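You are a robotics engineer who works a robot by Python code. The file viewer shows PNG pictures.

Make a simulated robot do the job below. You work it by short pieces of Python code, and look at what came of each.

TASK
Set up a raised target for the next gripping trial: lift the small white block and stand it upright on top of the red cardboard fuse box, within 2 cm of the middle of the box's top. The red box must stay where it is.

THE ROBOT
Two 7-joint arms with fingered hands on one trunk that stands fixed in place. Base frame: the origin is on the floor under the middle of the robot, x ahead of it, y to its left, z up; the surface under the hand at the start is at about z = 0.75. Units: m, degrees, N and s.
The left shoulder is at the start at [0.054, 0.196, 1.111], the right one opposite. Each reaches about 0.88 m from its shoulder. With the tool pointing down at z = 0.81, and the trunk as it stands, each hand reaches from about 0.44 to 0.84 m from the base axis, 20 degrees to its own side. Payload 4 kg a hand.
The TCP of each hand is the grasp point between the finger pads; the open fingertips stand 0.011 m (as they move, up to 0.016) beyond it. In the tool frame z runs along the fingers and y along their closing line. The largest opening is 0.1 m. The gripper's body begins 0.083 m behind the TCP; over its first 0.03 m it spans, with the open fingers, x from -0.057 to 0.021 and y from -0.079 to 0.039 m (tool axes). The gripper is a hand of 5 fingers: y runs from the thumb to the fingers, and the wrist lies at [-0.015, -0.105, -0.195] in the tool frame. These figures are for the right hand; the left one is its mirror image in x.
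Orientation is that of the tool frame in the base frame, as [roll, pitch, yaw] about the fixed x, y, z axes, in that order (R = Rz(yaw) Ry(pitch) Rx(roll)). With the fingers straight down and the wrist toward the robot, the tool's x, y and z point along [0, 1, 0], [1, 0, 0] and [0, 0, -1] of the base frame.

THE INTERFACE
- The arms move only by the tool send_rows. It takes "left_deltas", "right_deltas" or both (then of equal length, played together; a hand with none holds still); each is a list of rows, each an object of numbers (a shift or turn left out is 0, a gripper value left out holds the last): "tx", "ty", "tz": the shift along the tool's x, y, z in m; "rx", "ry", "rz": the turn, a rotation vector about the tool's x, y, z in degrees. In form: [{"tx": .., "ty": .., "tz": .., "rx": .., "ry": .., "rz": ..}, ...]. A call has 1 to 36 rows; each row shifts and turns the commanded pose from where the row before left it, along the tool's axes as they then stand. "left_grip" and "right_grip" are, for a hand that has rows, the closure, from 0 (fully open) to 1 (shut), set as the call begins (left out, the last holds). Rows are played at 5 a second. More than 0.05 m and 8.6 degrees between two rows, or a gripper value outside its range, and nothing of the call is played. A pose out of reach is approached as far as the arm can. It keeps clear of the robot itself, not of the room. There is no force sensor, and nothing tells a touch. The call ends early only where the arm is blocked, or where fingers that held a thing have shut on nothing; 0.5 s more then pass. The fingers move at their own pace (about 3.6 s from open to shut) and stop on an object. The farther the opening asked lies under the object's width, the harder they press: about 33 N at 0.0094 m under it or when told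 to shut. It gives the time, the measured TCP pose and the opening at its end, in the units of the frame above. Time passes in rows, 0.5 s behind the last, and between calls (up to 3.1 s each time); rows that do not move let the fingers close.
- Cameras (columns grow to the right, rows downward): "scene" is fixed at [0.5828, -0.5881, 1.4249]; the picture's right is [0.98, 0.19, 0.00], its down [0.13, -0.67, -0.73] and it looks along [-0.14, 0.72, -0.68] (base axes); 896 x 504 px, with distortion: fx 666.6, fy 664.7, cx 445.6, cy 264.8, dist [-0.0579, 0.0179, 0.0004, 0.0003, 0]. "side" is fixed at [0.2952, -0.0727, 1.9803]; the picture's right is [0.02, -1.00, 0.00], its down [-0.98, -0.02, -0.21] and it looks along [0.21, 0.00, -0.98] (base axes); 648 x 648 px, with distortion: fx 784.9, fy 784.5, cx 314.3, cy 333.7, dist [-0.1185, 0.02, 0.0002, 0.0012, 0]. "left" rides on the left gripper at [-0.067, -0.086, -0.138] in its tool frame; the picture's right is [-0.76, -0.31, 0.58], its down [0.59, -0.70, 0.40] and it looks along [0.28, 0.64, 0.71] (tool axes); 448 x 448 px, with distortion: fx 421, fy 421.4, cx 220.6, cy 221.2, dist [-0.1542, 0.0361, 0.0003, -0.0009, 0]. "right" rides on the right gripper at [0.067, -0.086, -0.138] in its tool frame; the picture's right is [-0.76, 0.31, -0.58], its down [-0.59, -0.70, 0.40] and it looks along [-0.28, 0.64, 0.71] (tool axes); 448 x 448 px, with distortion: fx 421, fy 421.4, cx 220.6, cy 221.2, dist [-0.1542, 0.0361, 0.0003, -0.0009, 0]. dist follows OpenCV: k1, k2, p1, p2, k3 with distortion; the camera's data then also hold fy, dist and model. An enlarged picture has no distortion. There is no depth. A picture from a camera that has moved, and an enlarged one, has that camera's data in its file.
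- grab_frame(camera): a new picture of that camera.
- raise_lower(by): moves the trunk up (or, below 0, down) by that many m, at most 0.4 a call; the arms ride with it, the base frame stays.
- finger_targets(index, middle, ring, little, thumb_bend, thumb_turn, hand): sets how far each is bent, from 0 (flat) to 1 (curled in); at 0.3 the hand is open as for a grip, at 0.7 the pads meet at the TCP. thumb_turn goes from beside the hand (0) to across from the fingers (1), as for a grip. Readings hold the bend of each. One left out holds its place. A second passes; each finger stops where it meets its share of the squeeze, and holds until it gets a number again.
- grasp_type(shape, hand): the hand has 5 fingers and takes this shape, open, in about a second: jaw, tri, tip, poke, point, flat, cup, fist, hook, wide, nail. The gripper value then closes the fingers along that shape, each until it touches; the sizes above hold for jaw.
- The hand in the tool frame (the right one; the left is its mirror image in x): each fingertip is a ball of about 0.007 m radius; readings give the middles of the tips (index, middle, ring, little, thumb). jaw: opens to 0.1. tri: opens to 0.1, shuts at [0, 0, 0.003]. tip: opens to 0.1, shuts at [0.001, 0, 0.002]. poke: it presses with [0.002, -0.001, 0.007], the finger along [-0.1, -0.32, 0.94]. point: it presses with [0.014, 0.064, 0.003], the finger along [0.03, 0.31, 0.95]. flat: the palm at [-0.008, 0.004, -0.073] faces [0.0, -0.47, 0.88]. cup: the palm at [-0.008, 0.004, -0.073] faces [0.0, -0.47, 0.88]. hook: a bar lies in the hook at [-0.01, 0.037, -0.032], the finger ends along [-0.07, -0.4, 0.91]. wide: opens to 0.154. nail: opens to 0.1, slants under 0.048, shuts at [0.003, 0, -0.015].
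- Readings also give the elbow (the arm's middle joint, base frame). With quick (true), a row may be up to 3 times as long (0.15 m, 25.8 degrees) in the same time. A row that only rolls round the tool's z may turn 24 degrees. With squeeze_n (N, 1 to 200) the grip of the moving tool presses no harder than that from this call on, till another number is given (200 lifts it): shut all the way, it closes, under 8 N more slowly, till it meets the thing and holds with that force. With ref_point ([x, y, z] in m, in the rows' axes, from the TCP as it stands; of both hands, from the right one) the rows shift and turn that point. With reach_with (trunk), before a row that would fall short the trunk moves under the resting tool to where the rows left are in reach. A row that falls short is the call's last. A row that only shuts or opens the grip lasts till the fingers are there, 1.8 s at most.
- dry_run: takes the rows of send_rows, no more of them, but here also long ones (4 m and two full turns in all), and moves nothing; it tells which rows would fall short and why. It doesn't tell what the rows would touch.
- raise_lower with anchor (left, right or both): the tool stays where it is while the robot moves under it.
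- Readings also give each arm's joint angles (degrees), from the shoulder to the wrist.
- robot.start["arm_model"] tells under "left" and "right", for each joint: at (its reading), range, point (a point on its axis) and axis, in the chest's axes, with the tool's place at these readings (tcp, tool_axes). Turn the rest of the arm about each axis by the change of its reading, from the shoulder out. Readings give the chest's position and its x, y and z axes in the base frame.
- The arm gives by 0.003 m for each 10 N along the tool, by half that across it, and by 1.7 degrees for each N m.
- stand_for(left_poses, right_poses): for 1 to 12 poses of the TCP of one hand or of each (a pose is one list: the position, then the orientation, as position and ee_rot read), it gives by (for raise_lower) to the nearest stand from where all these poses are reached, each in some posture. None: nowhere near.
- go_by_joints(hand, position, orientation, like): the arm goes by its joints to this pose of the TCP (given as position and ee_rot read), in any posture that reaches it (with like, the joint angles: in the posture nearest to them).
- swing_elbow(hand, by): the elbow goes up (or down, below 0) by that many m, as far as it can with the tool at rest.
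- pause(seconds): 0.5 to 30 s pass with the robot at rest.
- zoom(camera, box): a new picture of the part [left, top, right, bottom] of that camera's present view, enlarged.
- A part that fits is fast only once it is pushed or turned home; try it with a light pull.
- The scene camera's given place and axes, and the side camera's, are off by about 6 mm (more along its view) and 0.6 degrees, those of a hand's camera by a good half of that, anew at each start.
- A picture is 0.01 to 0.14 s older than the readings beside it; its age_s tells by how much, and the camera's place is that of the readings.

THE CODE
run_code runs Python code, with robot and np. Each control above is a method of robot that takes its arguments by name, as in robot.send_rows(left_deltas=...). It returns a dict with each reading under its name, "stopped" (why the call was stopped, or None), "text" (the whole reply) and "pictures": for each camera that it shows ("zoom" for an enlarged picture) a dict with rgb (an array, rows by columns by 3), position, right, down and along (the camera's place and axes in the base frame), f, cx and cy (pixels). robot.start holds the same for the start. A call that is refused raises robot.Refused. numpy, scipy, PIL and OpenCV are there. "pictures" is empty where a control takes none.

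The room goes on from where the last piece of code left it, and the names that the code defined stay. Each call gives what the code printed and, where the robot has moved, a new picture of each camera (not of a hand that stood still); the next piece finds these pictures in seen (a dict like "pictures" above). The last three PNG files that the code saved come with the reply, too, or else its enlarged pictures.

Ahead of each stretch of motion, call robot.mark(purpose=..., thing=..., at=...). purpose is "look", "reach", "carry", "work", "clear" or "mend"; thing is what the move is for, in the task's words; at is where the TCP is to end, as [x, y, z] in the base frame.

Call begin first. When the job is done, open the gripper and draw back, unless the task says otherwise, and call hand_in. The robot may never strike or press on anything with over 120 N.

Request:
begin()

```text
The code runs in /workdir/runs/start0.
clock: 0.0
left_position: [0.4909, 0.1732, 1.0121]
left_ee_rot: [-179.9, 0.0, 89.9]
left_finger_gap: 0.0998
left_shape: jaw
left_bend: [0.3, 0.3, 0.3, 0.3, 0.3, 0.98]
left_fingertips: [[-0.0058, 0.0548, -0.0001], [0.0117, 0.0573, 0.0041], [0.0273, 0.058, -0.0001], [0.0426, 0.0538, -0.0216], [0.0005, -0.0583, 0.0029]]
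left_joint angles: [65.6, 41.1, -32.2, 128.0, 52.3, -115.2, 52.8]
left_elbow: [0.2965, 0.4104, 0.9934]
right_position: [0.5504, -0.3215, 0.9784]
right_ee_rot: [180.0, 0.1, 89.9]
right_finger_gap: 0.0998
right_shape: jaw
right_bend: [0.3, 0.3, 0.3, 0.3, 0.3, 0.98]
right_fingertips: [[0.0066, 0.0542, 0.0002], [-0.0117, 0.0567, 0.0035], [-0.0279, 0.0571, -0.0004], [-0.043, 0.0529, -0.0213], [0.0003, -0.0574, 0.0027]]
right_joint angles: [54.4, 56.9, -22.9, 112.0, 56.4, -93.8, 30.8]
right_elbow: [0.2191, -0.475, 0.9989]
trunk travel left (down, up): [-0.31, 0.437]
chest position: [0.0342, 0.001, 1.1131]
chest axes: [[0.9934, -0.0001, -0.1146], [0.0001, 1.0, 0.0], [0.1146, -0.0001, 0.9934]]
at 0 s; pictures: scene, right, left, side
```

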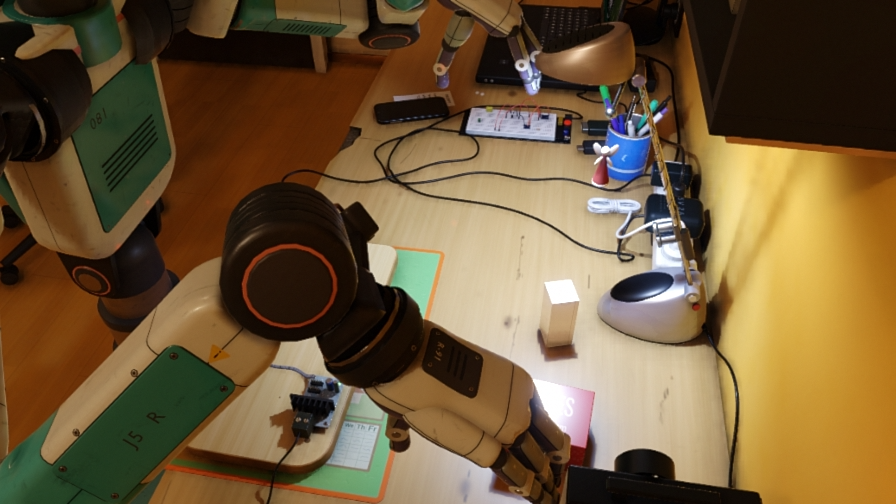

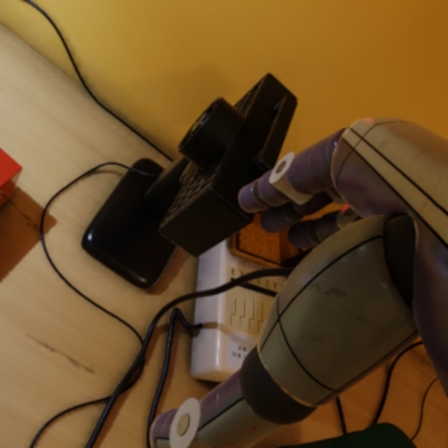

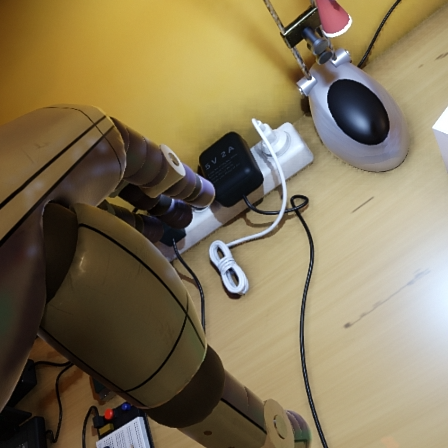

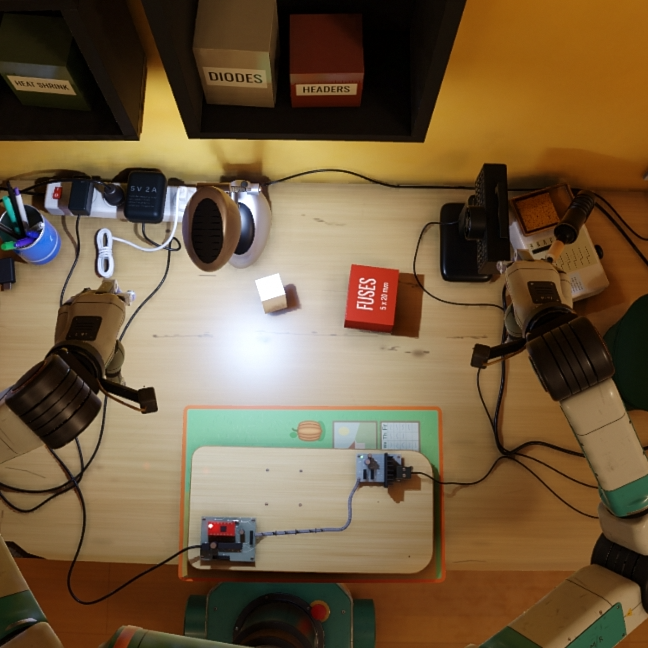

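```python
from PIL import Image
import json
print(robot.start.keys())
print(json.dumps(robot.start['arm_model'],default=str))
Z={}
def z(name,cam,box):
    r=robot.zoom(camera=cam,box=box)
    p=r['pictures']['zoom']; Z[name]=p
    Image.fromarray(p['rgb']).save(name+'.png')
    print(name,p['rgb'].shape,{k:v for k,v in p.items() if k!='rgb'})
z('s1','side',[235,240,435,360])
z('c1','scene',[500,260,640,380])
z('c2','scene',[480,350,640,500])
```

```text
dict_keys(['stopped', 'text', 'clock', 'left_position', 'left_ee_rot', 'left_finger_gap', 'left_shape', 'left_bend', 'left_fingertips', 'left_joint angles', 'left_elbow', 'right_position', 'right_ee_rot', 'right_finger_gap', 'right_shape', 'right_bend', 'right_fingertips', 'right_joint angles', 'right_elbow', 'trunk travel left (down, up)', 'chest position', 'chest axes', 'pictures', 'arm_model'])
{"left": {"at": [65.62, 41.11, -32.2, 128.03, 52.26, -115.16, 52.85], "range": [[-66.0, 170.0], [-23.0, 147.0], [-147.0, 147.0], [2.0, 144.0], [-164.0, 164.0], [-115.0, 115.0], [-172.0, 172.0]], "point": [[0.0195, 0.1253, 0.0003], [0.0195, 0.1962, 0.0003], [0.0902, 0.2639, -0.0317], [0.2754, 0.4097, -0.0873], [0.3149, 0.3448, -0.0136], [0.3371, 0.1894, 0.1339], [0.375, 0.1894, 0.0941]], "axis": [[0.0, -1.0, 0.0], [0.4123, 0.0, 0.911], [-0.6864, -0.6575, 0.3107], [0.2871, -0.6376, -0.7149], [-0.1033, 0.7213, -0.6849], [-0.5774, -0.6041, -0.5492], [-0.6891, -0.0001, 0.7247]], "slides": [false, false, false, false, false, false, false], "tcp": [0.4639, 0.1744, -0.0477], "tool_axes": [[-0.0003, 1.0, -0.0001], [0.9935, 0.0003, 0.1142], [0.1142, -0.0001, -0.9935]]}, "right": {"at": [54.44, 56.85, -22.91, 111.98, 56.37, -93.78, 30.76], "range": [[-66.0, 170.0], [-23.0, 147.0], [-147.0, 147.0], [2.0, 144.0], [-164.0, 164.0], [-115.0,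 115.0], [-172.0, 172.0]], "point": [[0.0195, -0.1252, 0.0003], [0.0195, -0.1961, 0.0003], [0.0653, -0.2824, -0.0324], [0.1966, -0.477, -0.0917], [0.2766, -0.4464, -0.0296], [0.4007, -0.3364, 0.1079], [0.4386, -0.3364, 0.0681]], "axis": [[0.0, -1.0, 0.0], [-0.5812, 0.0, -0.8138], [0.445, -0.8373, -0.3178], [-0.4014, -0.5036, 0.765], [0.5758, 0.5107, 0.6384], [0.3707, -0.8591, 0.3529], [0.6891, -0.0003, -0.7247]], "slides": [false, false, false, false, false, false, false], "tcp": [0.5274, -0.3215, -0.0738], "tool_axes": [[-0.0001, 1.0, -0.0005], [0.9935, 0.0002, 0.1142], [0.1142, -0.0005, -0.9935]]}}
s1 (648, 648, 3) {'position': array([ 0.2952, -0.0727,  1.9803]), 'right': array([ 0.0194, -0.9998,  0.    ]), 'down': array([-0.978 , -0.0189, -0.2078]), 'along': array([ 0.2077,  0.004 , -0.9782]), 'f': 2533.7, 'cx': 256.8, 'cy': 433.3, 'age_s': 0.116}
c1 (506, 896, 3) {'position': array([ 0.5828, -0.5881,  1.4249]), 'right': array([0.9823, 0.1874, 0.    ]), 'down': array([ 0.1283, -0.6726, -0.7288]), 'along': array([-0.1366,  0.7159, -0.6847]), 'f': 2784.7, 'cx': -74.2, 'cy': 20.2, 'age_s': 0.1}
c2 (506, 896, 3) {'position': array([ 0.5828, -0.5881,  1.4249]), 'right': array([0.9823, 0.1874, 0.    ]), 'down': array([ 0.1283, -0.6726, -0.7288]), 'along': array([-0.1366,  0.7159, -0.6847]), 'f': 2203.4, 'cx': 66.2, 'cy': -282.9, 'age_s': 0.1}
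at 0 s; pictures: s1.png, c1.png, c2.png
```

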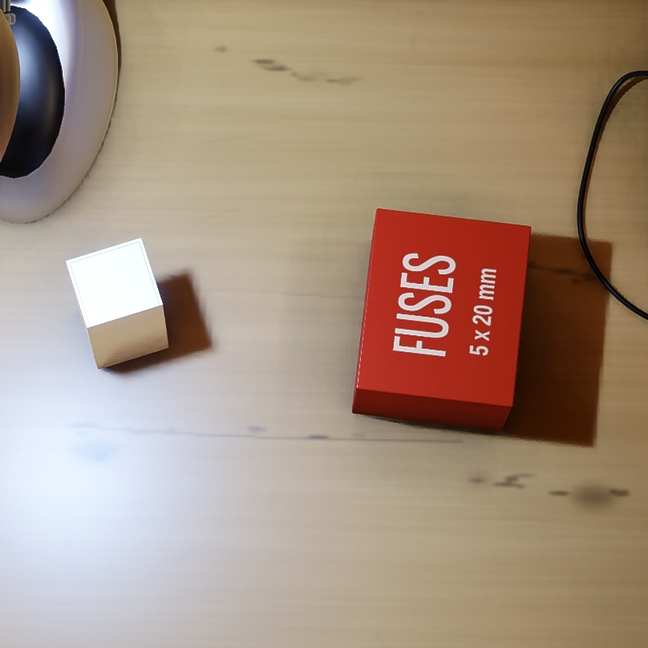

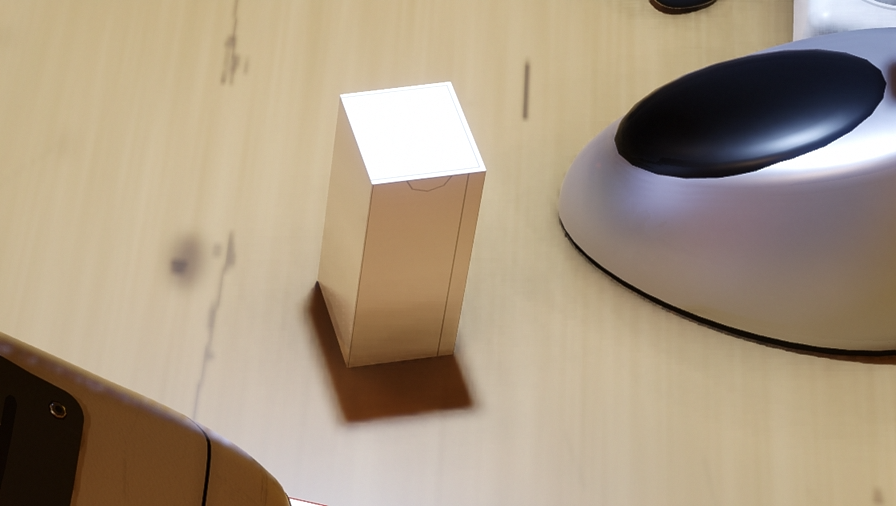

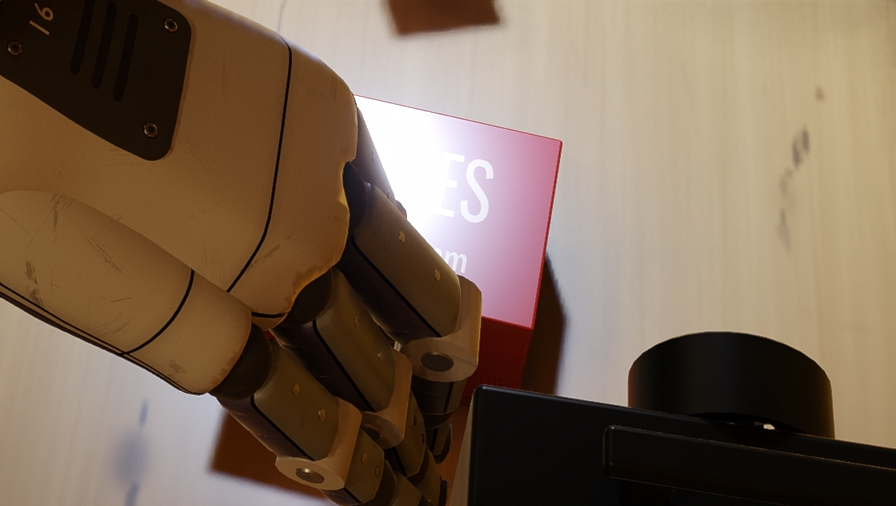

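```python
np.set_printoptions(precision=4,suppress=True)
def ray(p,u,v):
    d=p['right']*(u-p['cx'])/p['f']+p['down']*(v-p['cy'])/p['f']+p['along']
    return np.array(p['position']),d/np.linalg.norm(d)
def tri(*rs):
    A=np.zeros((3,3));b=np.zeros(3)
    for o,d in rs:
        M=np.eye(3)-np.outer(d,d);A+=M;b+=M@o
    x=np.linalg.solve(A,b)
    return x,[round(float(np.linalg.norm(np.cross(x-o,d))),4) for o,d in rs]
def onz(r,z):
    o,d=r;return o+d*(z-o[2])/d[2]
for n,a,b in [('A',(66,261),(450,82)),('B',(141,238),(486,170)),('C',(163,305),(372,184)),('D',(86,327),(340,95)),("C'",(168,347),(348,367)),("D'",(98,368),(317,283))]:
    print(n,*tri(ray(Z['s1'],*a),ray(Z['c1'],*b)))
for n,a,b in [('FL',(376,208),(562,141)),('FR',(531,226),(533,329))]:
    print(n,*tri(ray(Z['s1'],*a),ray(Z['c2'],*b)))
z('s2','side',[150,150,330,330])
z('c3','scene',[480,0,760,160])
z('s3','side',[400,140,620,360])
```

```text
A [0.6216 0.0234 0.8409] [0.004, 0.004]
B [ 0.6336 -0.0112  0.8408] [0.0041, 0.0041]
C [ 0.6016 -0.0222  0.84  ] [0.0042, 0.0042]
D [0.5901 0.0132 0.8396] [0.0037, 0.0037]
C' [ 0.6027 -0.0215  0.7572] [0.0048, 0.0048]
D' [0.5909 0.0129 0.7556] [0.0041, 0.0041]
FL [ 0.6597 -0.1222  0.8112] [0.0044, 0.0044]
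FR [ 0.6524 -0.1966  0.8115] [0.0047, 0.0047]
s2 (648, 648, 3) {'position': array([ 0.2952, -0.0727,  1.9803]), 'right': array([ 0.0194, -0.9998,  0.    ]), 'down': array([-0.978 , -0.0189, -0.2078]), 'along': array([ 0.2077,  0.004 , -0.9782]), 'f': 2788.6, 'cx': 591.7, 'cy': 661.2, 'age_s': 0.116}
c3 (506, 896, 3) {'position': array([ 0.5828, -0.5881,  1.4249]), 'right': array([0.9823, 0.1874, 0.    ]), 'down': array([ 0.1283, -0.6726, -0.7288]), 'along': array([-0.1366,  0.7159, -0.6847]), 'f': 2031.7, 'cx': -93.4, 'cy': 826.2, 'age_s': 0.1}
s3 (648, 648, 3) {'position': array([ 0.2952, -0.0727,  1.9803]), 'right': array([ 0.0194, -0.9998,  0.    ]), 'down': array([-0.978 , -0.0189, -0.2078]), 'along': array([ 0.2077,  0.004 , -0.9782]), 'f': 2236.2, 'cx': -244.5, 'cy': 568.8, 'age_s': 0.116}
at 0 s; pictures: s2.png, c3.png, s3.png
```

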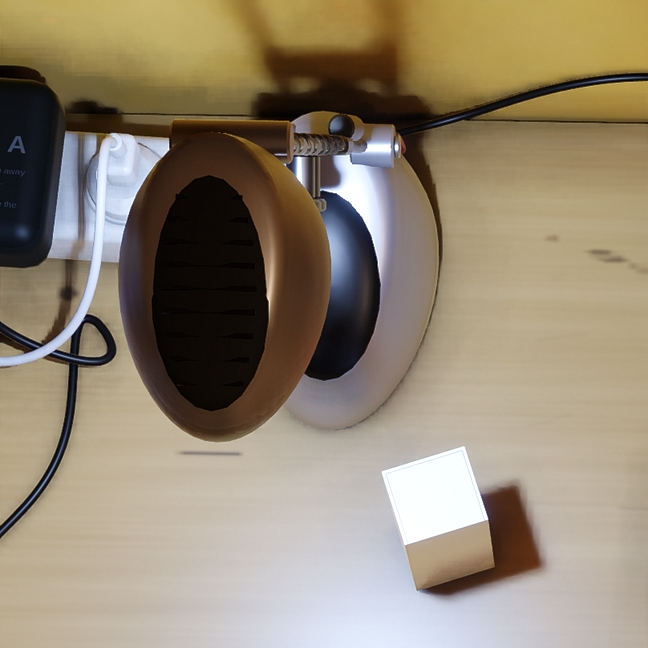

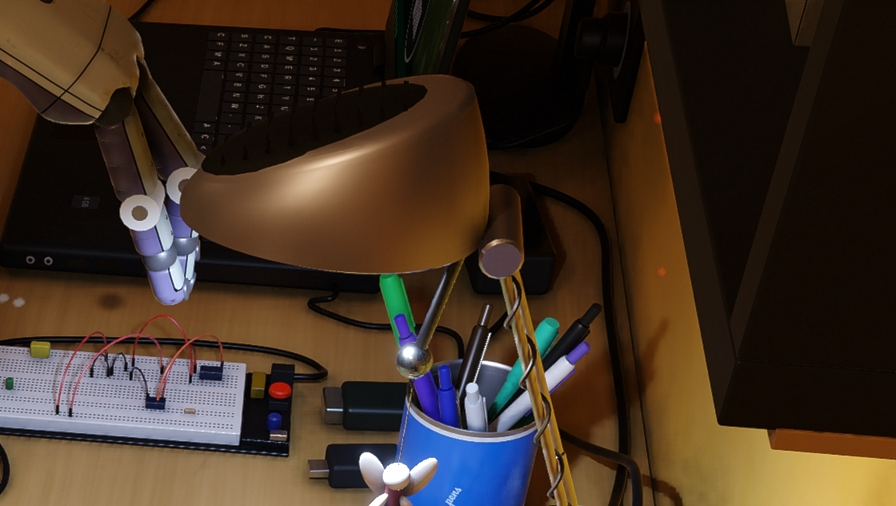

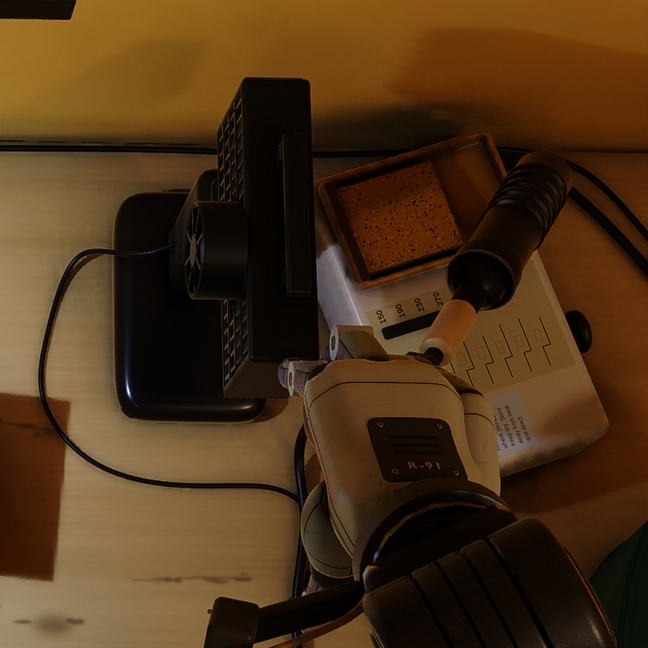

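```python
print('lamp tip',*tri(ray(Z['s2'],222,441),ray(Z['c3'],181,200)))
print('lamp hinge',*tri(ray(Z['s2'],292,142),ray(Z['c3'],501,258)))
for nm,pts,zz in [('s1',[(66,261),(141,238),(163,305),(86,327)],0.84),('c1',[(450,82),(486,170),(372,184),(340,95)],0.84),('s1',[(376,208),(531,226),(512,406),(356,389)],0.811)]:
    P=np.array([onz(ray(Z[nm],*p),zz) for p in pts]);print(nm,P,P.mean(0),np.linalg.norm(P-np.roll(P,1,0),axis=1),[np.degrees(np.arctan2(*(P[i]-P[i-1])[[1,0]])).round(1) for i in range(4)])
z('l1','left',[328,60,448,180])
z('r1','right',[0,120,120,240])
z('c4','scene',[540,400,800,504])
```

```text
lamp tip [0.5516 0.0521 1.1136] [0.0019, 0.0019]
lamp hinge [0.6556 0.0338 1.1122] [0.002, 0.002]
s1 [[ 0.6178  0.0226  0.84  ]
 [ 0.6296 -0.0121  0.84  ]
 [ 0.5975 -0.0232  0.84  ]
 [ 0.5862  0.0122  0.84  ]] [ 0.6078 -0.0001  0.84  ] [0.0333 0.0366 0.0341 0.0372] [np.float64(18.2), np.float64(-71.2), np.float64(-160.9), np.float64(107.6)]
c1 [[ 0.6255  0.0263  0.84  ]
 [ 0.6377 -0.0084  0.84  ]
 [ 0.6056 -0.0202  0.84  ]
 [ 0.5936  0.0146  0.84  ]] [0.6156 0.0031 0.84  ] [0.034  0.0368 0.0342 0.0369] [np.float64(20.2), np.float64(-70.7), np.float64(-159.8), np.float64(109.0)]
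s1 [[ 0.6553 -0.1231  0.811 ]
 [ 0.6478 -0.1976  0.811 ]
 [ 0.559  -0.1883  0.811 ]
 [ 0.5658 -0.1145  0.811 ]] [ 0.607  -0.1559  0.811 ] [0.0899 0.0749 0.0892 0.0742] [np.float64(-5.5), np.float64(-95.8), np.float64(174.0), np.float64(84.7)]
l1 (448, 448, 3) {'position': array([0.4035, 0.1077, 1.1484]), 'right': array([-0.3056, -0.7574, -0.577 ]), 'down': array([-0.7044,  0.5876, -0.3981]), 'along': array([ 0.6406,  0.2849, -0.7131]), 'f': 1386.3, 'cx': -358.0, 'cy': 577.8, 'age_s': 0.039}
r1 (448, 448, 3) {'position': array([ 0.4636, -0.2555,  1.1157]), 'right': array([ 0.3081, -0.756 ,  0.5775]), 'down': array([-0.7034, -0.5897, -0.3969]), 'along': array([ 0.6406, -0.2839, -0.7135]), 'f': 1441.8, 'cx': 795.4, 'cy': 372.9, 'age_s': 0.049}
c4 (506, 896, 3) {'position': array([ 0.5828, -0.5881,  1.4249]), 'right': array([0.9823, 0.1874, 0.    ]), 'down': array([ 0.1283, -0.6726, -0.7288]), 'along': array([-0.1366,  0.7159, -0.6847]), 'f': 2235.1, 'cx': -317.5, 'cy': -386.0, 'age_s': 0.1}
at 0 s; pictures: l1.png, r1.png, c4.png
```

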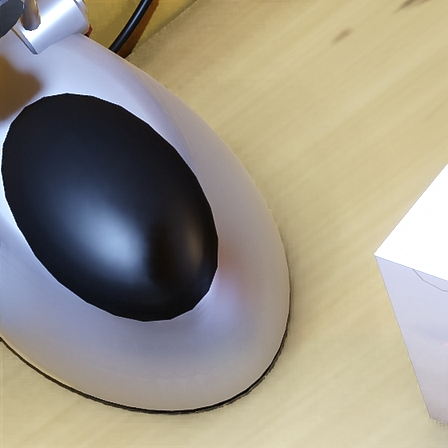

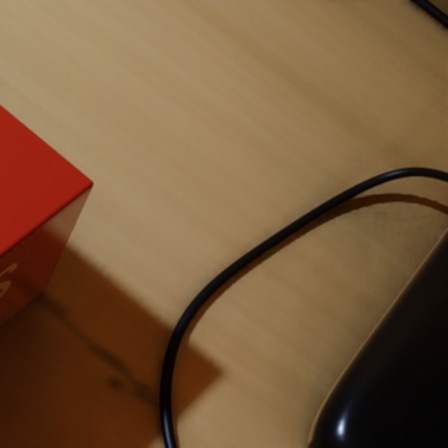

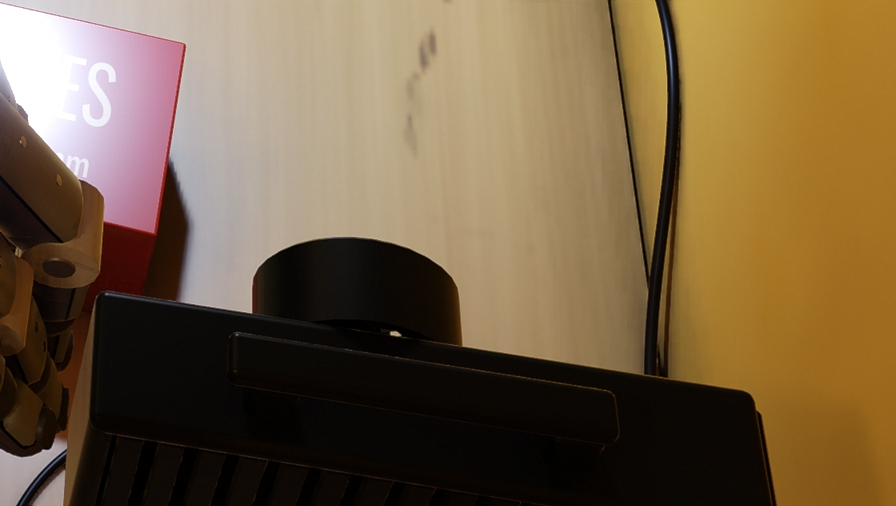

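```python
print('A',*tri(ray(Z['s1'],66,261),ray(Z['c1'],450,82),ray(Z['l1'],375,255)), onz(ray(Z['l1'],375,255),0.84))
print('FR',*tri(ray(Z['s1'],531,226),ray(Z['c2'],533,329),ray(Z['r1'],93,184)), onz(ray(Z['r1'],93,184),0.811))
print('ext near-left top',*tri(ray(Z['s3'],249,360),ray(Z['c4'],98,293)))
print('ext far-left top',*tri(ray(Z['s3'],244,78),ray(Z['c4'],752,392)))
for c in ['scene','side','left','right']:
    p=robot.start['pictures'][c]; print(c,{k:v for k,v in p.items() if k!='rgb'})
z('s4','side',[420,220,648,448])
z('c5','scene',[200,160,620,504])
z('s5','side',[0,250,228,478])
```

```text
A [0.6209 0.0237 0.8392] [0.0029, 0.0051, 0.0022] [0.6178 0.0236 0.84  ]
FR [ 0.6522 -0.1991  0.8118] [0.0047, 0.0056, 0.0042] [ 0.6519 -0.2033  0.811 ]
ext near-left top [ 0.6243 -0.303   0.95  ] [0.0032, 0.0032]
ext far-left top [ 0.7677 -0.3037  0.9561] [0.0037, 0.0037]
scene {'position': array([ 0.5828, -0.5881,  1.4249]), 'right': array([0.9823, 0.1874, 0.    ]), 'down': array([ 0.1283, -0.6726, -0.7288]), 'along': array([-0.1366,  0.7159, -0.6847]), 'f': 666.6, 'cx': 445.6, 'cy': 264.8, 'fy': 664.7, 'dist': array([-0.0579,  0.0179,  0.0004,  0.0003,  0.    ]), 'model': 'radial', 'age_s': 0.1}
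side {'position': array([ 0.2952, -0.0727,  1.9803]), 'right': array([ 0.0194, -0.9998,  0.    ]), 'down': array([-0.978 , -0.0189, -0.2078]), 'along': array([ 0.2077,  0.004 , -0.9782]), 'f': 784.9, 'cx': 314.3, 'cy': 333.7, 'fy': 784.5, 'dist': array([-0.1185,  0.02  ,  0.0002,  0.0012,  0.    ]), 'model': 'radial', 'age_s': 0.116}
left {'position': array([0.4035, 0.1077, 1.1484]), 'right': array([-0.3056, -0.7574, -0.577 ]), 'down': array([-0.7044,  0.5876, -0.3981]), 'along': array([ 0.6406,  0.2849, -0.7131]), 'f': 421.0, 'cx': 220.6, 'cy': 221.2, 'fy': 421.4, 'dist': array([-0.1542,  0.0361,  0.0003, -0.0009,  0.    ]), 'model': 'radial', 'age_s': 0.039}
right {'position': array([ 0.4636, -0.2555,  1.1157]), 'right': array([ 0.3081, -0.756 ,  0.5775]), 'down': array([-0.7034, -0.5897, -0.3969]), 'along': array([ 0.6406, -0.2839, -0.7135]), 'f': 421.0, 'cx': 220.6, 'cy': 221.2, 'fy': 421.4, 'dist': array([-0.1542,  0.0361,  0.0003, -0.0009,  0.    ]), 'model': 'radial', 'age_s': 0.049}
s4 (648, 648, 3) {'position': array([ 0.2952, -0.0727,  1.9803]), 'right': array([ 0.0194, -0.9998,  0.    ]), 'down': array([-0.978 , -0.0189, -0.2078]), 'along': array([ 0.2077,  0.004 , -0.9782]), 'f': 2159.4, 'cx': -291.3, 'cy': 323.2, 'age_s': 0.116}
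c5 (506, 896, 3) {'position': array([ 0.5828, -0.5881,  1.4249]), 'right': array([0.9823, 0.1874, 0.    ]), 'down': array([ 0.1283, -0.6726, -0.7288]), 'along': array([-0.1366,  0.7159, -0.6847]), 'f': 964.6, 'cx': 500.8, 'cy': 153.4, 'age_s': 0.1}
s5 (648, 648, 3) {'position': array([ 0.2952, -0.0727,  1.9803]), 'right': array([ 0.0194, -0.9998,  0.    ]), 'down': array([-0.978 , -0.0189, -0.2078]), 'along': array([ 0.2077,  0.004 , -0.9782]), 'f': 2156.2, 'cx': 885.4, 'cy': 238.2, 'age_s': 0.116}
at 0 s; pictures: s4.png, c5.png, s5.png
```

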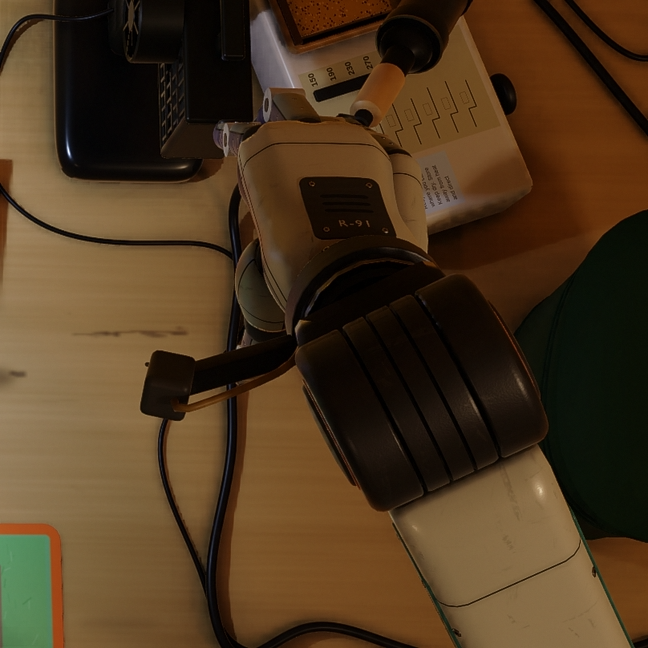

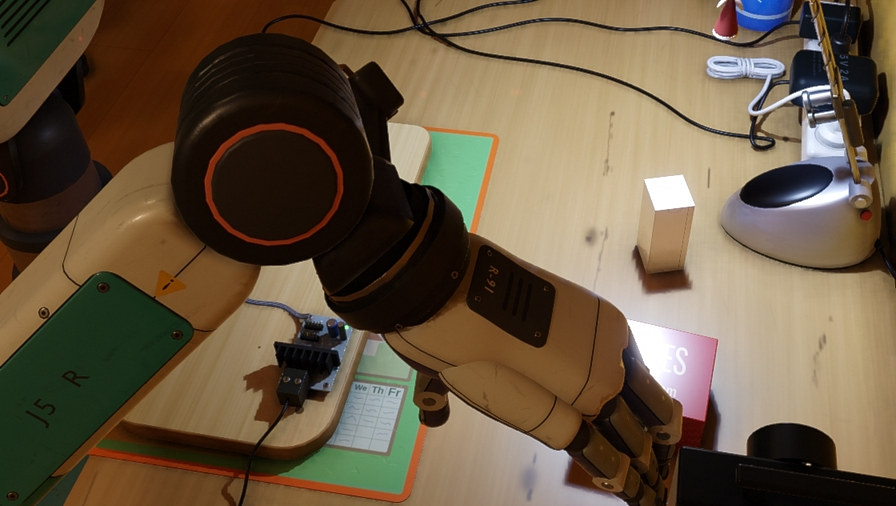

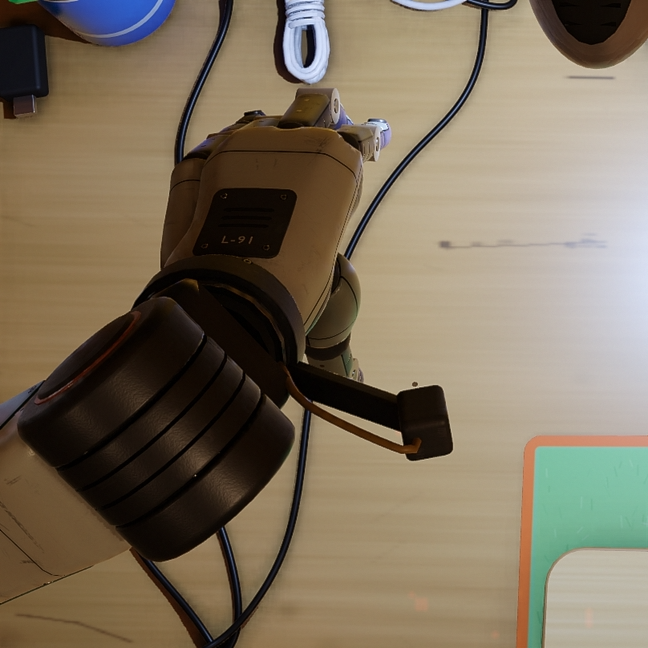

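```python
z('c6','scene',[540,70,720,210])
z('l2','left',[258,0,388,130])
```

```text
c6 (506, 896, 3) {'position': array([ 0.5828, -0.5881,  1.4249]), 'right': array([0.9823, 0.1874, 0.    ]), 'down': array([ 0.1283, -0.6726, -0.7288]), 'along': array([-0.1366,  0.7159, -0.6847]), 'f': 2354.3, 'cx': -210.4, 'cy': 699.7, 'age_s': 0.1}
l2 (448, 448, 3) {'position': array([0.4035, 0.1077, 1.1484]), 'right': array([-0.3056, -0.7574, -0.577 ]), 'down': array([-0.7044,  0.5876, -0.3981]), 'along': array([ 0.6406,  0.2849, -0.7131]), 'f': 1295.3, 'cx': -111.2, 'cy': 730.6, 'age_s': 0.039}
at 0 s; pictures: c6.png, l2.png
```

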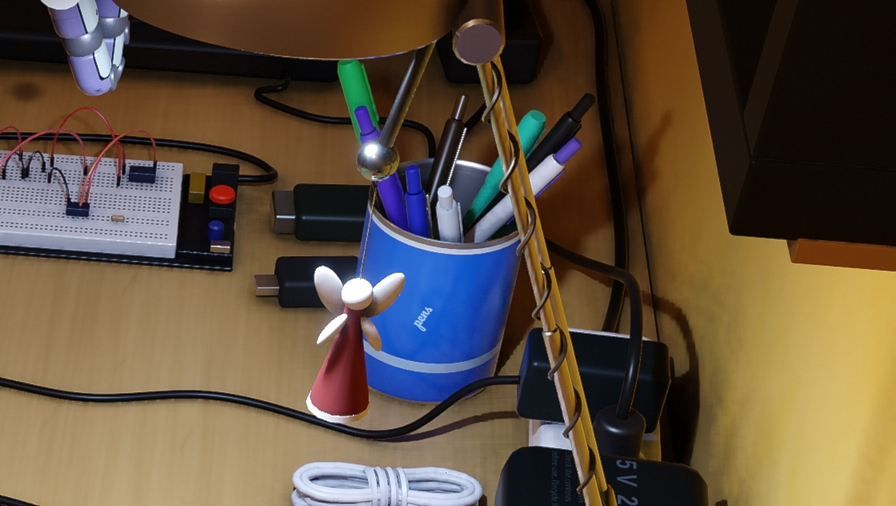

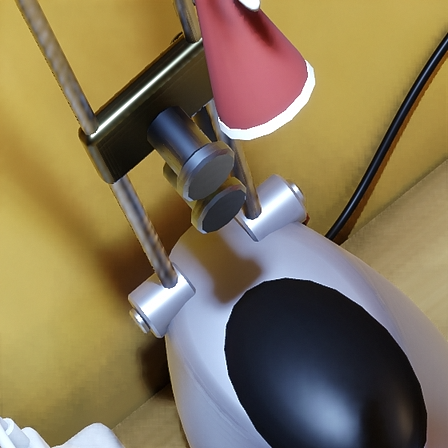

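```python
ang,res=tri(ray(Z['c6'],338,403),ray(Z['l2'],264,92));print('angel bottom',ang,res)
o,d=ray(Z['c6'],377,160); print('ball', o+d*(ang[1]-o[1])/d[1])
print('ball tri',*tri(ray(Z['c6'],377,160),ray(Z['s2'],320,204)))
for p in [(330,429),(370,415),(400,380),(425,325),(438,260)]:
    print(onz(ray(Z['s2'],*p),0.76))
for p in [(222,441),(280,410),(315,340),(331,270),(120,280)]:
    print(onz(ray(Z['s2'],*p),1.112))
```

```text
angel bottom [0.6385 0.0509 0.9732] [0.0031, 0.0031]
ball [0.6379 0.0509 1.0641]
ball tri [0.6397 0.0262 1.08  ] [0.0043, 0.0043]
[0.6601 0.0535 0.76  ]
[0.6671 0.0356 0.76  ]
[0.684  0.0224 0.76  ]
[0.7106 0.0119 0.76  ]
[0.7422 0.0069 0.76  ]
[0.5501 0.0519 1.112 ]
[0.5609 0.0336 1.112 ]
[0.5849 0.0232 1.112 ]
[0.6091 0.0189 1.112 ]
[0.6043 0.0879 1.112 ]
at 0 s; pictures: none, as the robot has not moved
```

```python
from scipy.spatial.transform import Rotation as Rot, Slerp
from math import comb
def Rm(e): return Rot.from_euler('xyz',e,degrees=True)
def bez(P,n,ease=True):
    P=np.array(P,float);k=len(P)-1
    t=np.linspace(0,1,500)
    C=sum(comb(k,i)*((1-t)**(k-i)*t**i)[:,None]*P[i] for i in range(k+1))
    s=np.r_[0,np.cumsum(np.linalg.norm(np.diff(C,axis=0),axis=1))];s/=s[-1]
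    u=np.arange(1,n+1)/n
    if ease: u=u*u*(3-2*u)
    return np.c_[[np.interp(u,s,C[:,i]) for i in range(3)]].T,u
def rows_from(p0,R0,ps,Rs):
    rows=[];p=np.array(p0);R=R0
    for q,S in zip(ps,Rs):
        t=R.inv().apply(q-p);r=(R.inv()*S).as_rotvec(degrees=True)
        rows.append(dict(zip(['tx','ty','tz','rx','ry','rz'],map(float,np.r_[t,r]))));p=q;R=S
    return rows
def path(p0,e0,ctrl,e1,n):
    ps,u=bez([p0]+list(ctrl),n)
    sl=Slerp([0,1],Rot.concatenate([Rm(e0),Rm(e1)]))
    return rows_from(p0,Rm(e0),ps,[sl(x) for x in u]),ps
EG=[180,0,109.2]
RG=Rm(EG)
G=np.array([0.610,0.002,0.818])
PRE=G+RG.apply([-0.05,0,-0.052])
print(PRE)
st=robot.start
rows1,ps=path(st['right_position'],st['right_ee_rot'],[[0.545,-0.20,0.985],PRE+np.array([0.0,-0.06,0.05]),PRE],EG,14)
print(ps)
rows2,_=path(PRE,EG,[G],EG,4)
rows3,_=path(G,EG,[G+[0,0,0.06],G+[0,-0.05,0.09],[0.61,-0.157,0.91],[0.61,-0.157,0.873]],EG,12)
print(robot.dry_run(right_deltas=rows1+rows2+rows3)['text'])
```

```text
[ 0.6264 -0.0452  0.87  ]
[[ 0.5502 -0.3169  0.9786]
 [ 0.5502 -0.304   0.9789]
 [ 0.5514 -0.2843  0.9782]
 [ 0.5548 -0.2593  0.9756]
 [ 0.5612 -0.2311  0.9703]
 [ 0.5704 -0.2014  0.9618]
 [ 0.5816 -0.1718  0.9506]
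 [ 0.5937 -0.1435  0.9371]
 [ 0.6052 -0.1173  0.9223]
 [ 0.6148 -0.0939  0.9071]
 [ 0.6216 -0.0741  0.8929]
 [ 0.6252 -0.0587  0.881 ]
 [ 0.6264 -0.0488  0.8729]
 [ 0.6264 -0.0452  0.87  ]]
every row is in reach
right fingertips at the last pose, as now bent (base frame): [[0.659, -0.133, 0.874], [0.667, -0.148, 0.87], [0.673, -0.164, 0.874], [0.674, -0.18, 0.895], [0.555, -0.176, 0.871]]
at 0 s; pictures: scene, side
```

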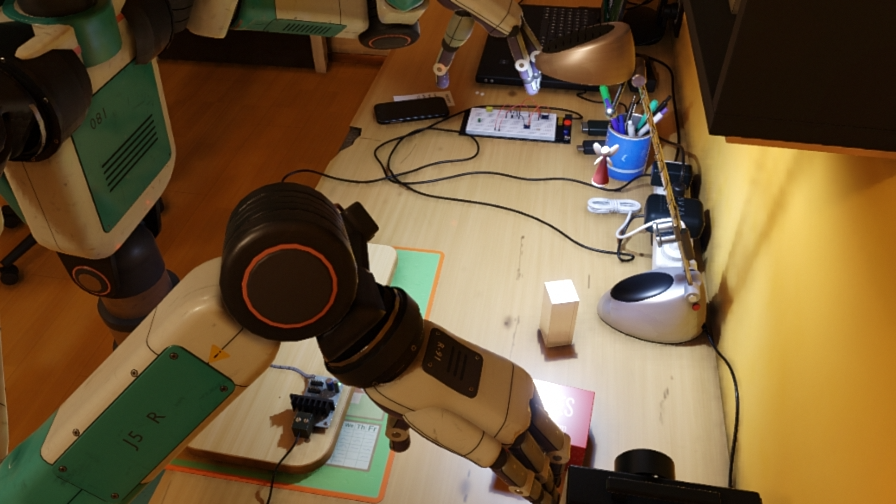

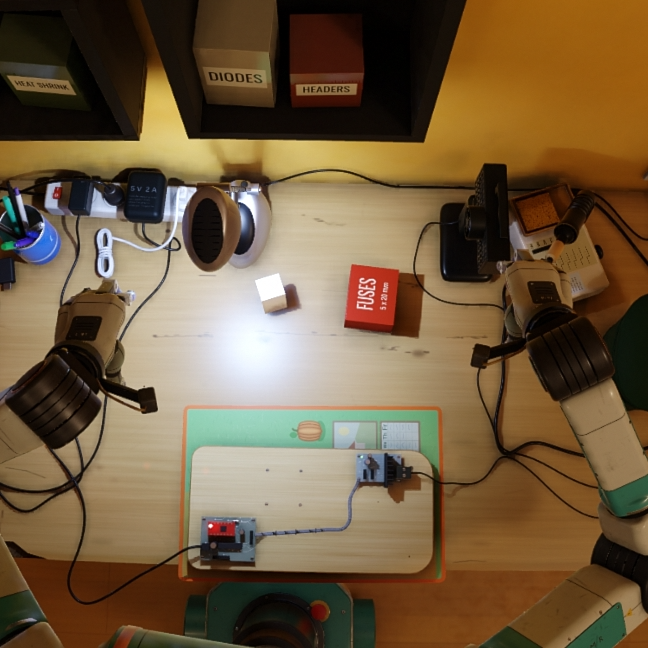

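```python
robot.mark(purpose='reach',thing='small white block',at=G.tolist())
r=robot.grasp_type(shape='tri',hand='right')
rows1,ps=path(r['right_position'],r['right_ee_rot'],[[0.545,-0.20,0.985],PRE+np.array([0.0,-0.06,0.05]),PRE],EG,14)
r=robot.send_rows(right_deltas=rows1,right_grip=0.2)
print(r['text'])
```

```text
clock: 4.2
left_position: [0.4908, 0.1729, 1.0123]
left_ee_rot: [-179.8, 0.0, 89.9]
left_finger_gap: 0.0998
left_shape: jaw
left_bend: [0.3, 0.3, 0.3, 0.3, 0.3, 0.98]
left_fingertips: [[-0.0058, 0.0548, -0.0001], [0.0117, 0.0573, 0.0041], [0.0273, 0.058, -0.0001], [0.0426, 0.0538, -0.0216], [0.0005, -0.0583, 0.0029]]
left_joint angles: [65.7, 41.0, -32.2, 128.0, 52.3, -115.2, 52.9]
left_elbow: [0.299, 0.4091, 0.9956]
right_position: [0.626, -0.0449, 0.8708]
right_ee_rot: [-179.9, -0.3, 109.3]
right_finger_gap: 0.0812
right_shape: tri
right_bend: [0.38, 0.38, 0.93, 0.96, 0.37, 0.98]
right_fingertips: [[0.0084, 0.0474, 0.0029], [-0.0091, 0.049, 0.0045], [-0.0244, -0.0175, -0.0401], [-0.0343, -0.016, -0.0495], [0.0008, -0.0482, 0.0034]]
right_joint angles: [61.2, 22.5, -46.6, 95.2, 37.6, -84.3, 29.0]
right_elbow: [0.3298, -0.3059, 0.9399]
right joints allow a turn about the tool's z of: [60.0, -110.0]
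trunk travel left (down, up): [-0.31, 0.437]
chest position: [0.0342, 0.001, 1.1131]
chest axes: [[0.9934, -0.0001, -0.1146], [0.0001, 1.0, 0.0], [0.1146, 0.0, 0.9934]]
at 4 s; pictures: scene, right, side
```

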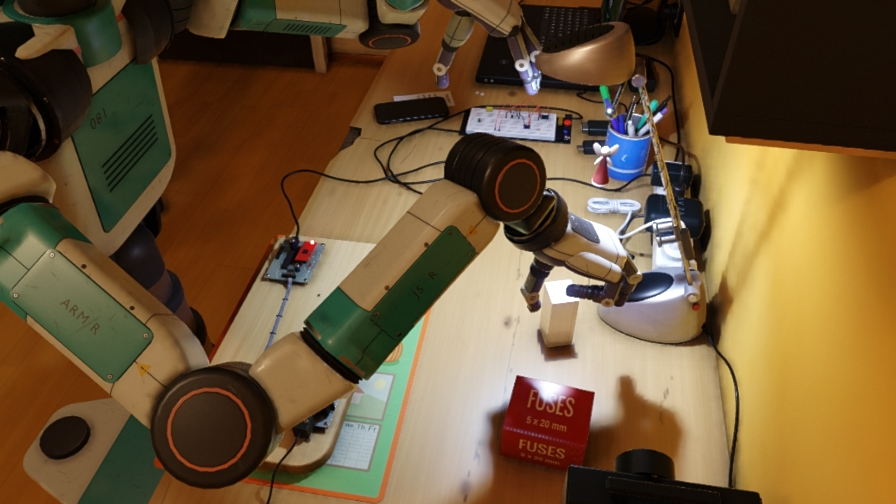

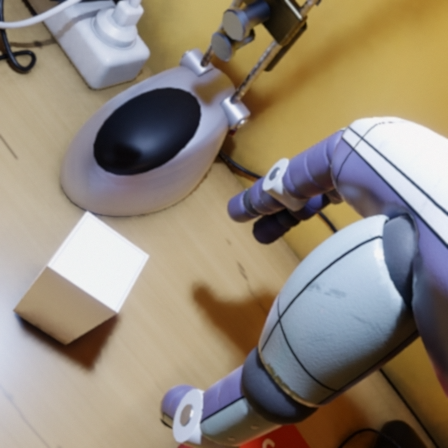

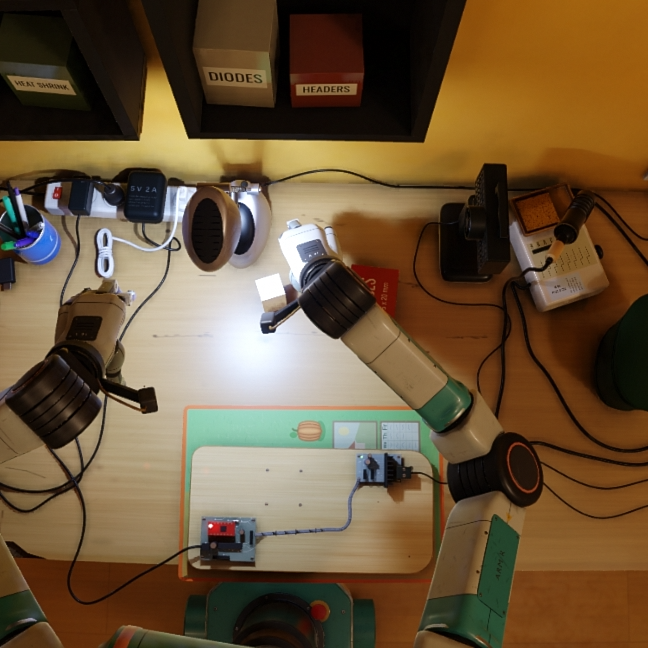

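```python
z('r2','right',[0,190,170,360])
z('c7','scene',[480,365,620,475])
z('c8','scene',[505,230,665,355])
```

```text
r2 (448, 448, 3) {'position': array([ 0.5228, -0.0122,  1.0081]), 'right': array([ 0.5408, -0.6154,  0.5734]), 'down': array([-0.4685, -0.7866, -0.4023]), 'along': array([ 0.6986, -0.0511, -0.7136]), 'f': 1028.2, 'cx': 571.8, 'cy': 83.9, 'age_s': 0.035}
c7 (506, 896, 3) {'position': array([ 0.5828, -0.5881,  1.4249]), 'right': array([0.9823, 0.1874, 0.    ]), 'down': array([ 0.1283, -0.6726, -0.7288]), 'along': array([-0.1366,  0.7159, -0.6847]), 'f': 3009.0, 'cx': -27.0, 'cy': -454.4, 'age_s': 0.087}
c8 (506, 896, 3) {'position': array([ 0.5828, -0.5881,  1.4249]), 'right': array([0.9823, 0.1874, 0.    ]), 'down': array([ 0.1283, -0.6726, -0.7288]), 'along': array([-0.1366,  0.7159, -0.6847]), 'f': 2671.7, 'cx': -113.9, 'cy': 140.7, 'age_s': 0.087}
at 4 s; pictures: r2.png, c7.png, c8.png
```

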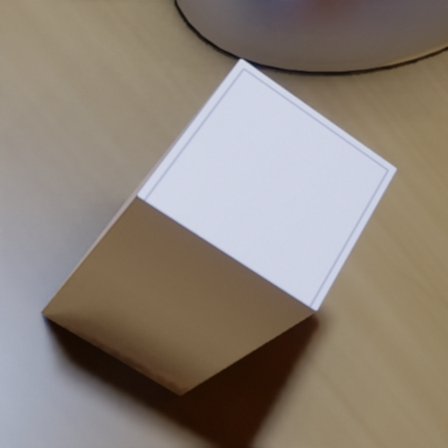

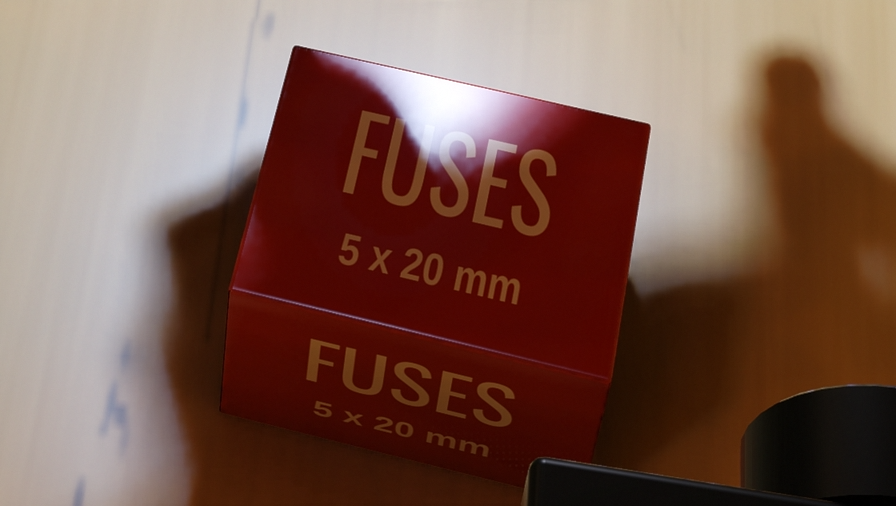

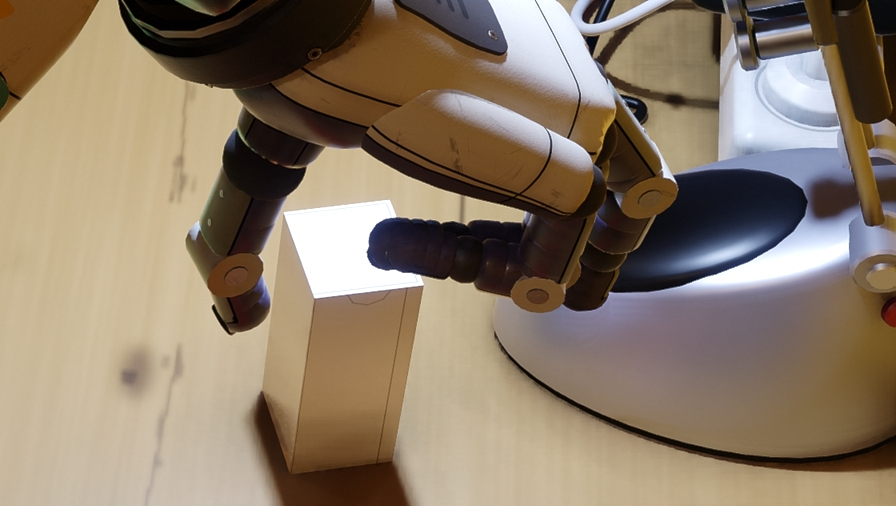

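```python
from scipy.optimize import least_squares
CAM={'s':0,'c':1,'l':2,'r':3}
def proj(p,X,e=np.zeros(6)):
    M=np.array([p['right'],p['down'],p['along']])
    q=Rot.from_rotvec(e[3:]).apply(M@(X-p['position'])-e[:3])
    return np.array([p['cx']+p['f']*q[0]/q[2],p['cy']+p['f']*q[1]/q[2]])
def corner(b,z0,sx,sy,top):
    x,y,a,l,w,h=b;c,s=np.cos(a),np.sin(a)
    return np.array([x+c*sx*l/2-s*sy*w/2,y+s*sx*l/2+c*sy*w/2,z0+h*top])
obs=[]
def add(im,o,L):
    for k,uv in L: obs.append((im,o,k,uv))
A,B,C,D=(1,1,1),(1,-1,1),(-1,-1,1),(-1,1,1);B0,C0,D0=(1,-1,0),(-1,-1,0),(-1,1,0)
add('s1',0,[(A,(66.5,261)),(B,(141,238.5)),(C,(163,305)),(D,(86,327)),(C0,(168,347)),(D0,(98,368))])
add('c1',0,[(A,(450,82)),(B,(486,170)),(C,(372,184)),(D,(340,95)),(C0,(348,367)),(D0,(317,283)),(B0,(453,354))])
add('l1',0,[(A,(375,255))])
add('r2',0,[(A,(241,59)),(B,(397,169)),(C,(315,311)),(D,(137,194)),(C0,(181,395)),(D0,(42,314))])
add('s1',1,[(A,(376,208)),(B,(531,226)),(C,(512,406)),(D,(356,389)),(D0,(352,412)),(C0,(504,429))])
add('c7',1,[(A,(651,124)),(B,(611,379)),(C,(230,288)),(D,(294,45)),(C0,(220,410))])
add('r1',1,[(B,(93,184))])
def res(x):
    z0=x[0];bs=[x[1:7],x[7:13]];E=x[13:].reshape(4,6);out=[]
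    for im,o,k,uv in obs:
        out+=list((proj(Z[im],corner(bs[o],z0,*k),E[CAM[im[0]]])-uv)/1.5)
    for i in range(4):
        f=1 if i<2 else 0.55
        out+=list(E[i,:3]/(np.array([0.004,0.004,0.007])*f))+list(E[i,3:]/(np.radians(0.4)*f))
    out.append((z0-0.75)/0.005)
    return np.array(out)
x0=np.r_[0.755,0.61,0,0.33,0.034,0.037,0.084,0.61,-0.157,-0.1,0.09,0.075,0.055,np.zeros(24)]
s=least_squares(res,x0,x_scale=0.01);x=s.x
sd=np.sqrt(np.diag(np.linalg.inv(s.jac.T@s.jac)))
print(s.cost,x[0],x[1:7],x[7:13],np.degrees(x[[3,9]]),sd[:13],x[13:].reshape(4,6),sep='\n')
FIT=x.copy()
```

```text
14.842722693539663
0.7530530275199441
[0.6136 0.0005 0.3269 0.0337 0.0367 0.0825]
[ 0.6121 -0.1555 -0.1025  0.0896  0.0744  0.0533]
[18.7285 -5.8747]
[0.0029 0.0023 0.0016 0.0048 0.0003 0.0003 0.0006 0.0022 0.0016 0.0043
 0.0005 0.0004 0.0008]
[[ 0.0003 -0.0022  0.0036 -0.0016  0.0009 -0.0043]
 [-0.0003  0.0049  0.0011 -0.0029  0.0021 -0.0148]
 [-0.0012 -0.0009  0.0014 -0.0008  0.0015  0.0008]
 [-0.0023 -0.0009 -0.0042 -0.0001  0.0046 -0.0031]]
at 4 s; pictures: none, as the robot has not moved
```

```python
EG=[180,0,108.8];RG=Rm(EG)
G=np.array([0.613,0.0005,0.817])
robot.mark(purpose='reach',thing='small white block',at=G.tolist())
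rows,ps=path(r['right_position'],r['right_ee_rot'],[G],EG,6)
r=robot.send_rows(right_deltas=rows,right_grip=0.35)
print({k:v for k,v in r.items() if k.startswith('right') or k=='stopped'})
```

```text
{'stopped': None, 'right_position': [0.6149, -0.0044, 0.8387], 'right_ee_rot': [-178.6, 1.4, 109.0], 'right_finger_gap': 0.0663, 'right_shape': 'tri', 'right_bend': [0.44, 0.44, 0.94, 0.96, 0.42, 1.0], 'right_fingertips': [[0.0094, 0.0395, 0.0048], [-0.0092, 0.0399, 0.0039], [-0.0243, -0.0166, -0.0412], [-0.0343, -0.016, -0.0495], [-0.0158, -0.0391, 0.0011]], 'right_joint angles': [60.2, 17.5, -51.3, 92.5, 32.3, -84.0, 32.6], 'right_elbow': [0.3335, -0.2776, 0.9283], "right joints allow a turn about the tool's z of": [70.0, -110.0]}
at 6 s; pictures: scene, right, side
```

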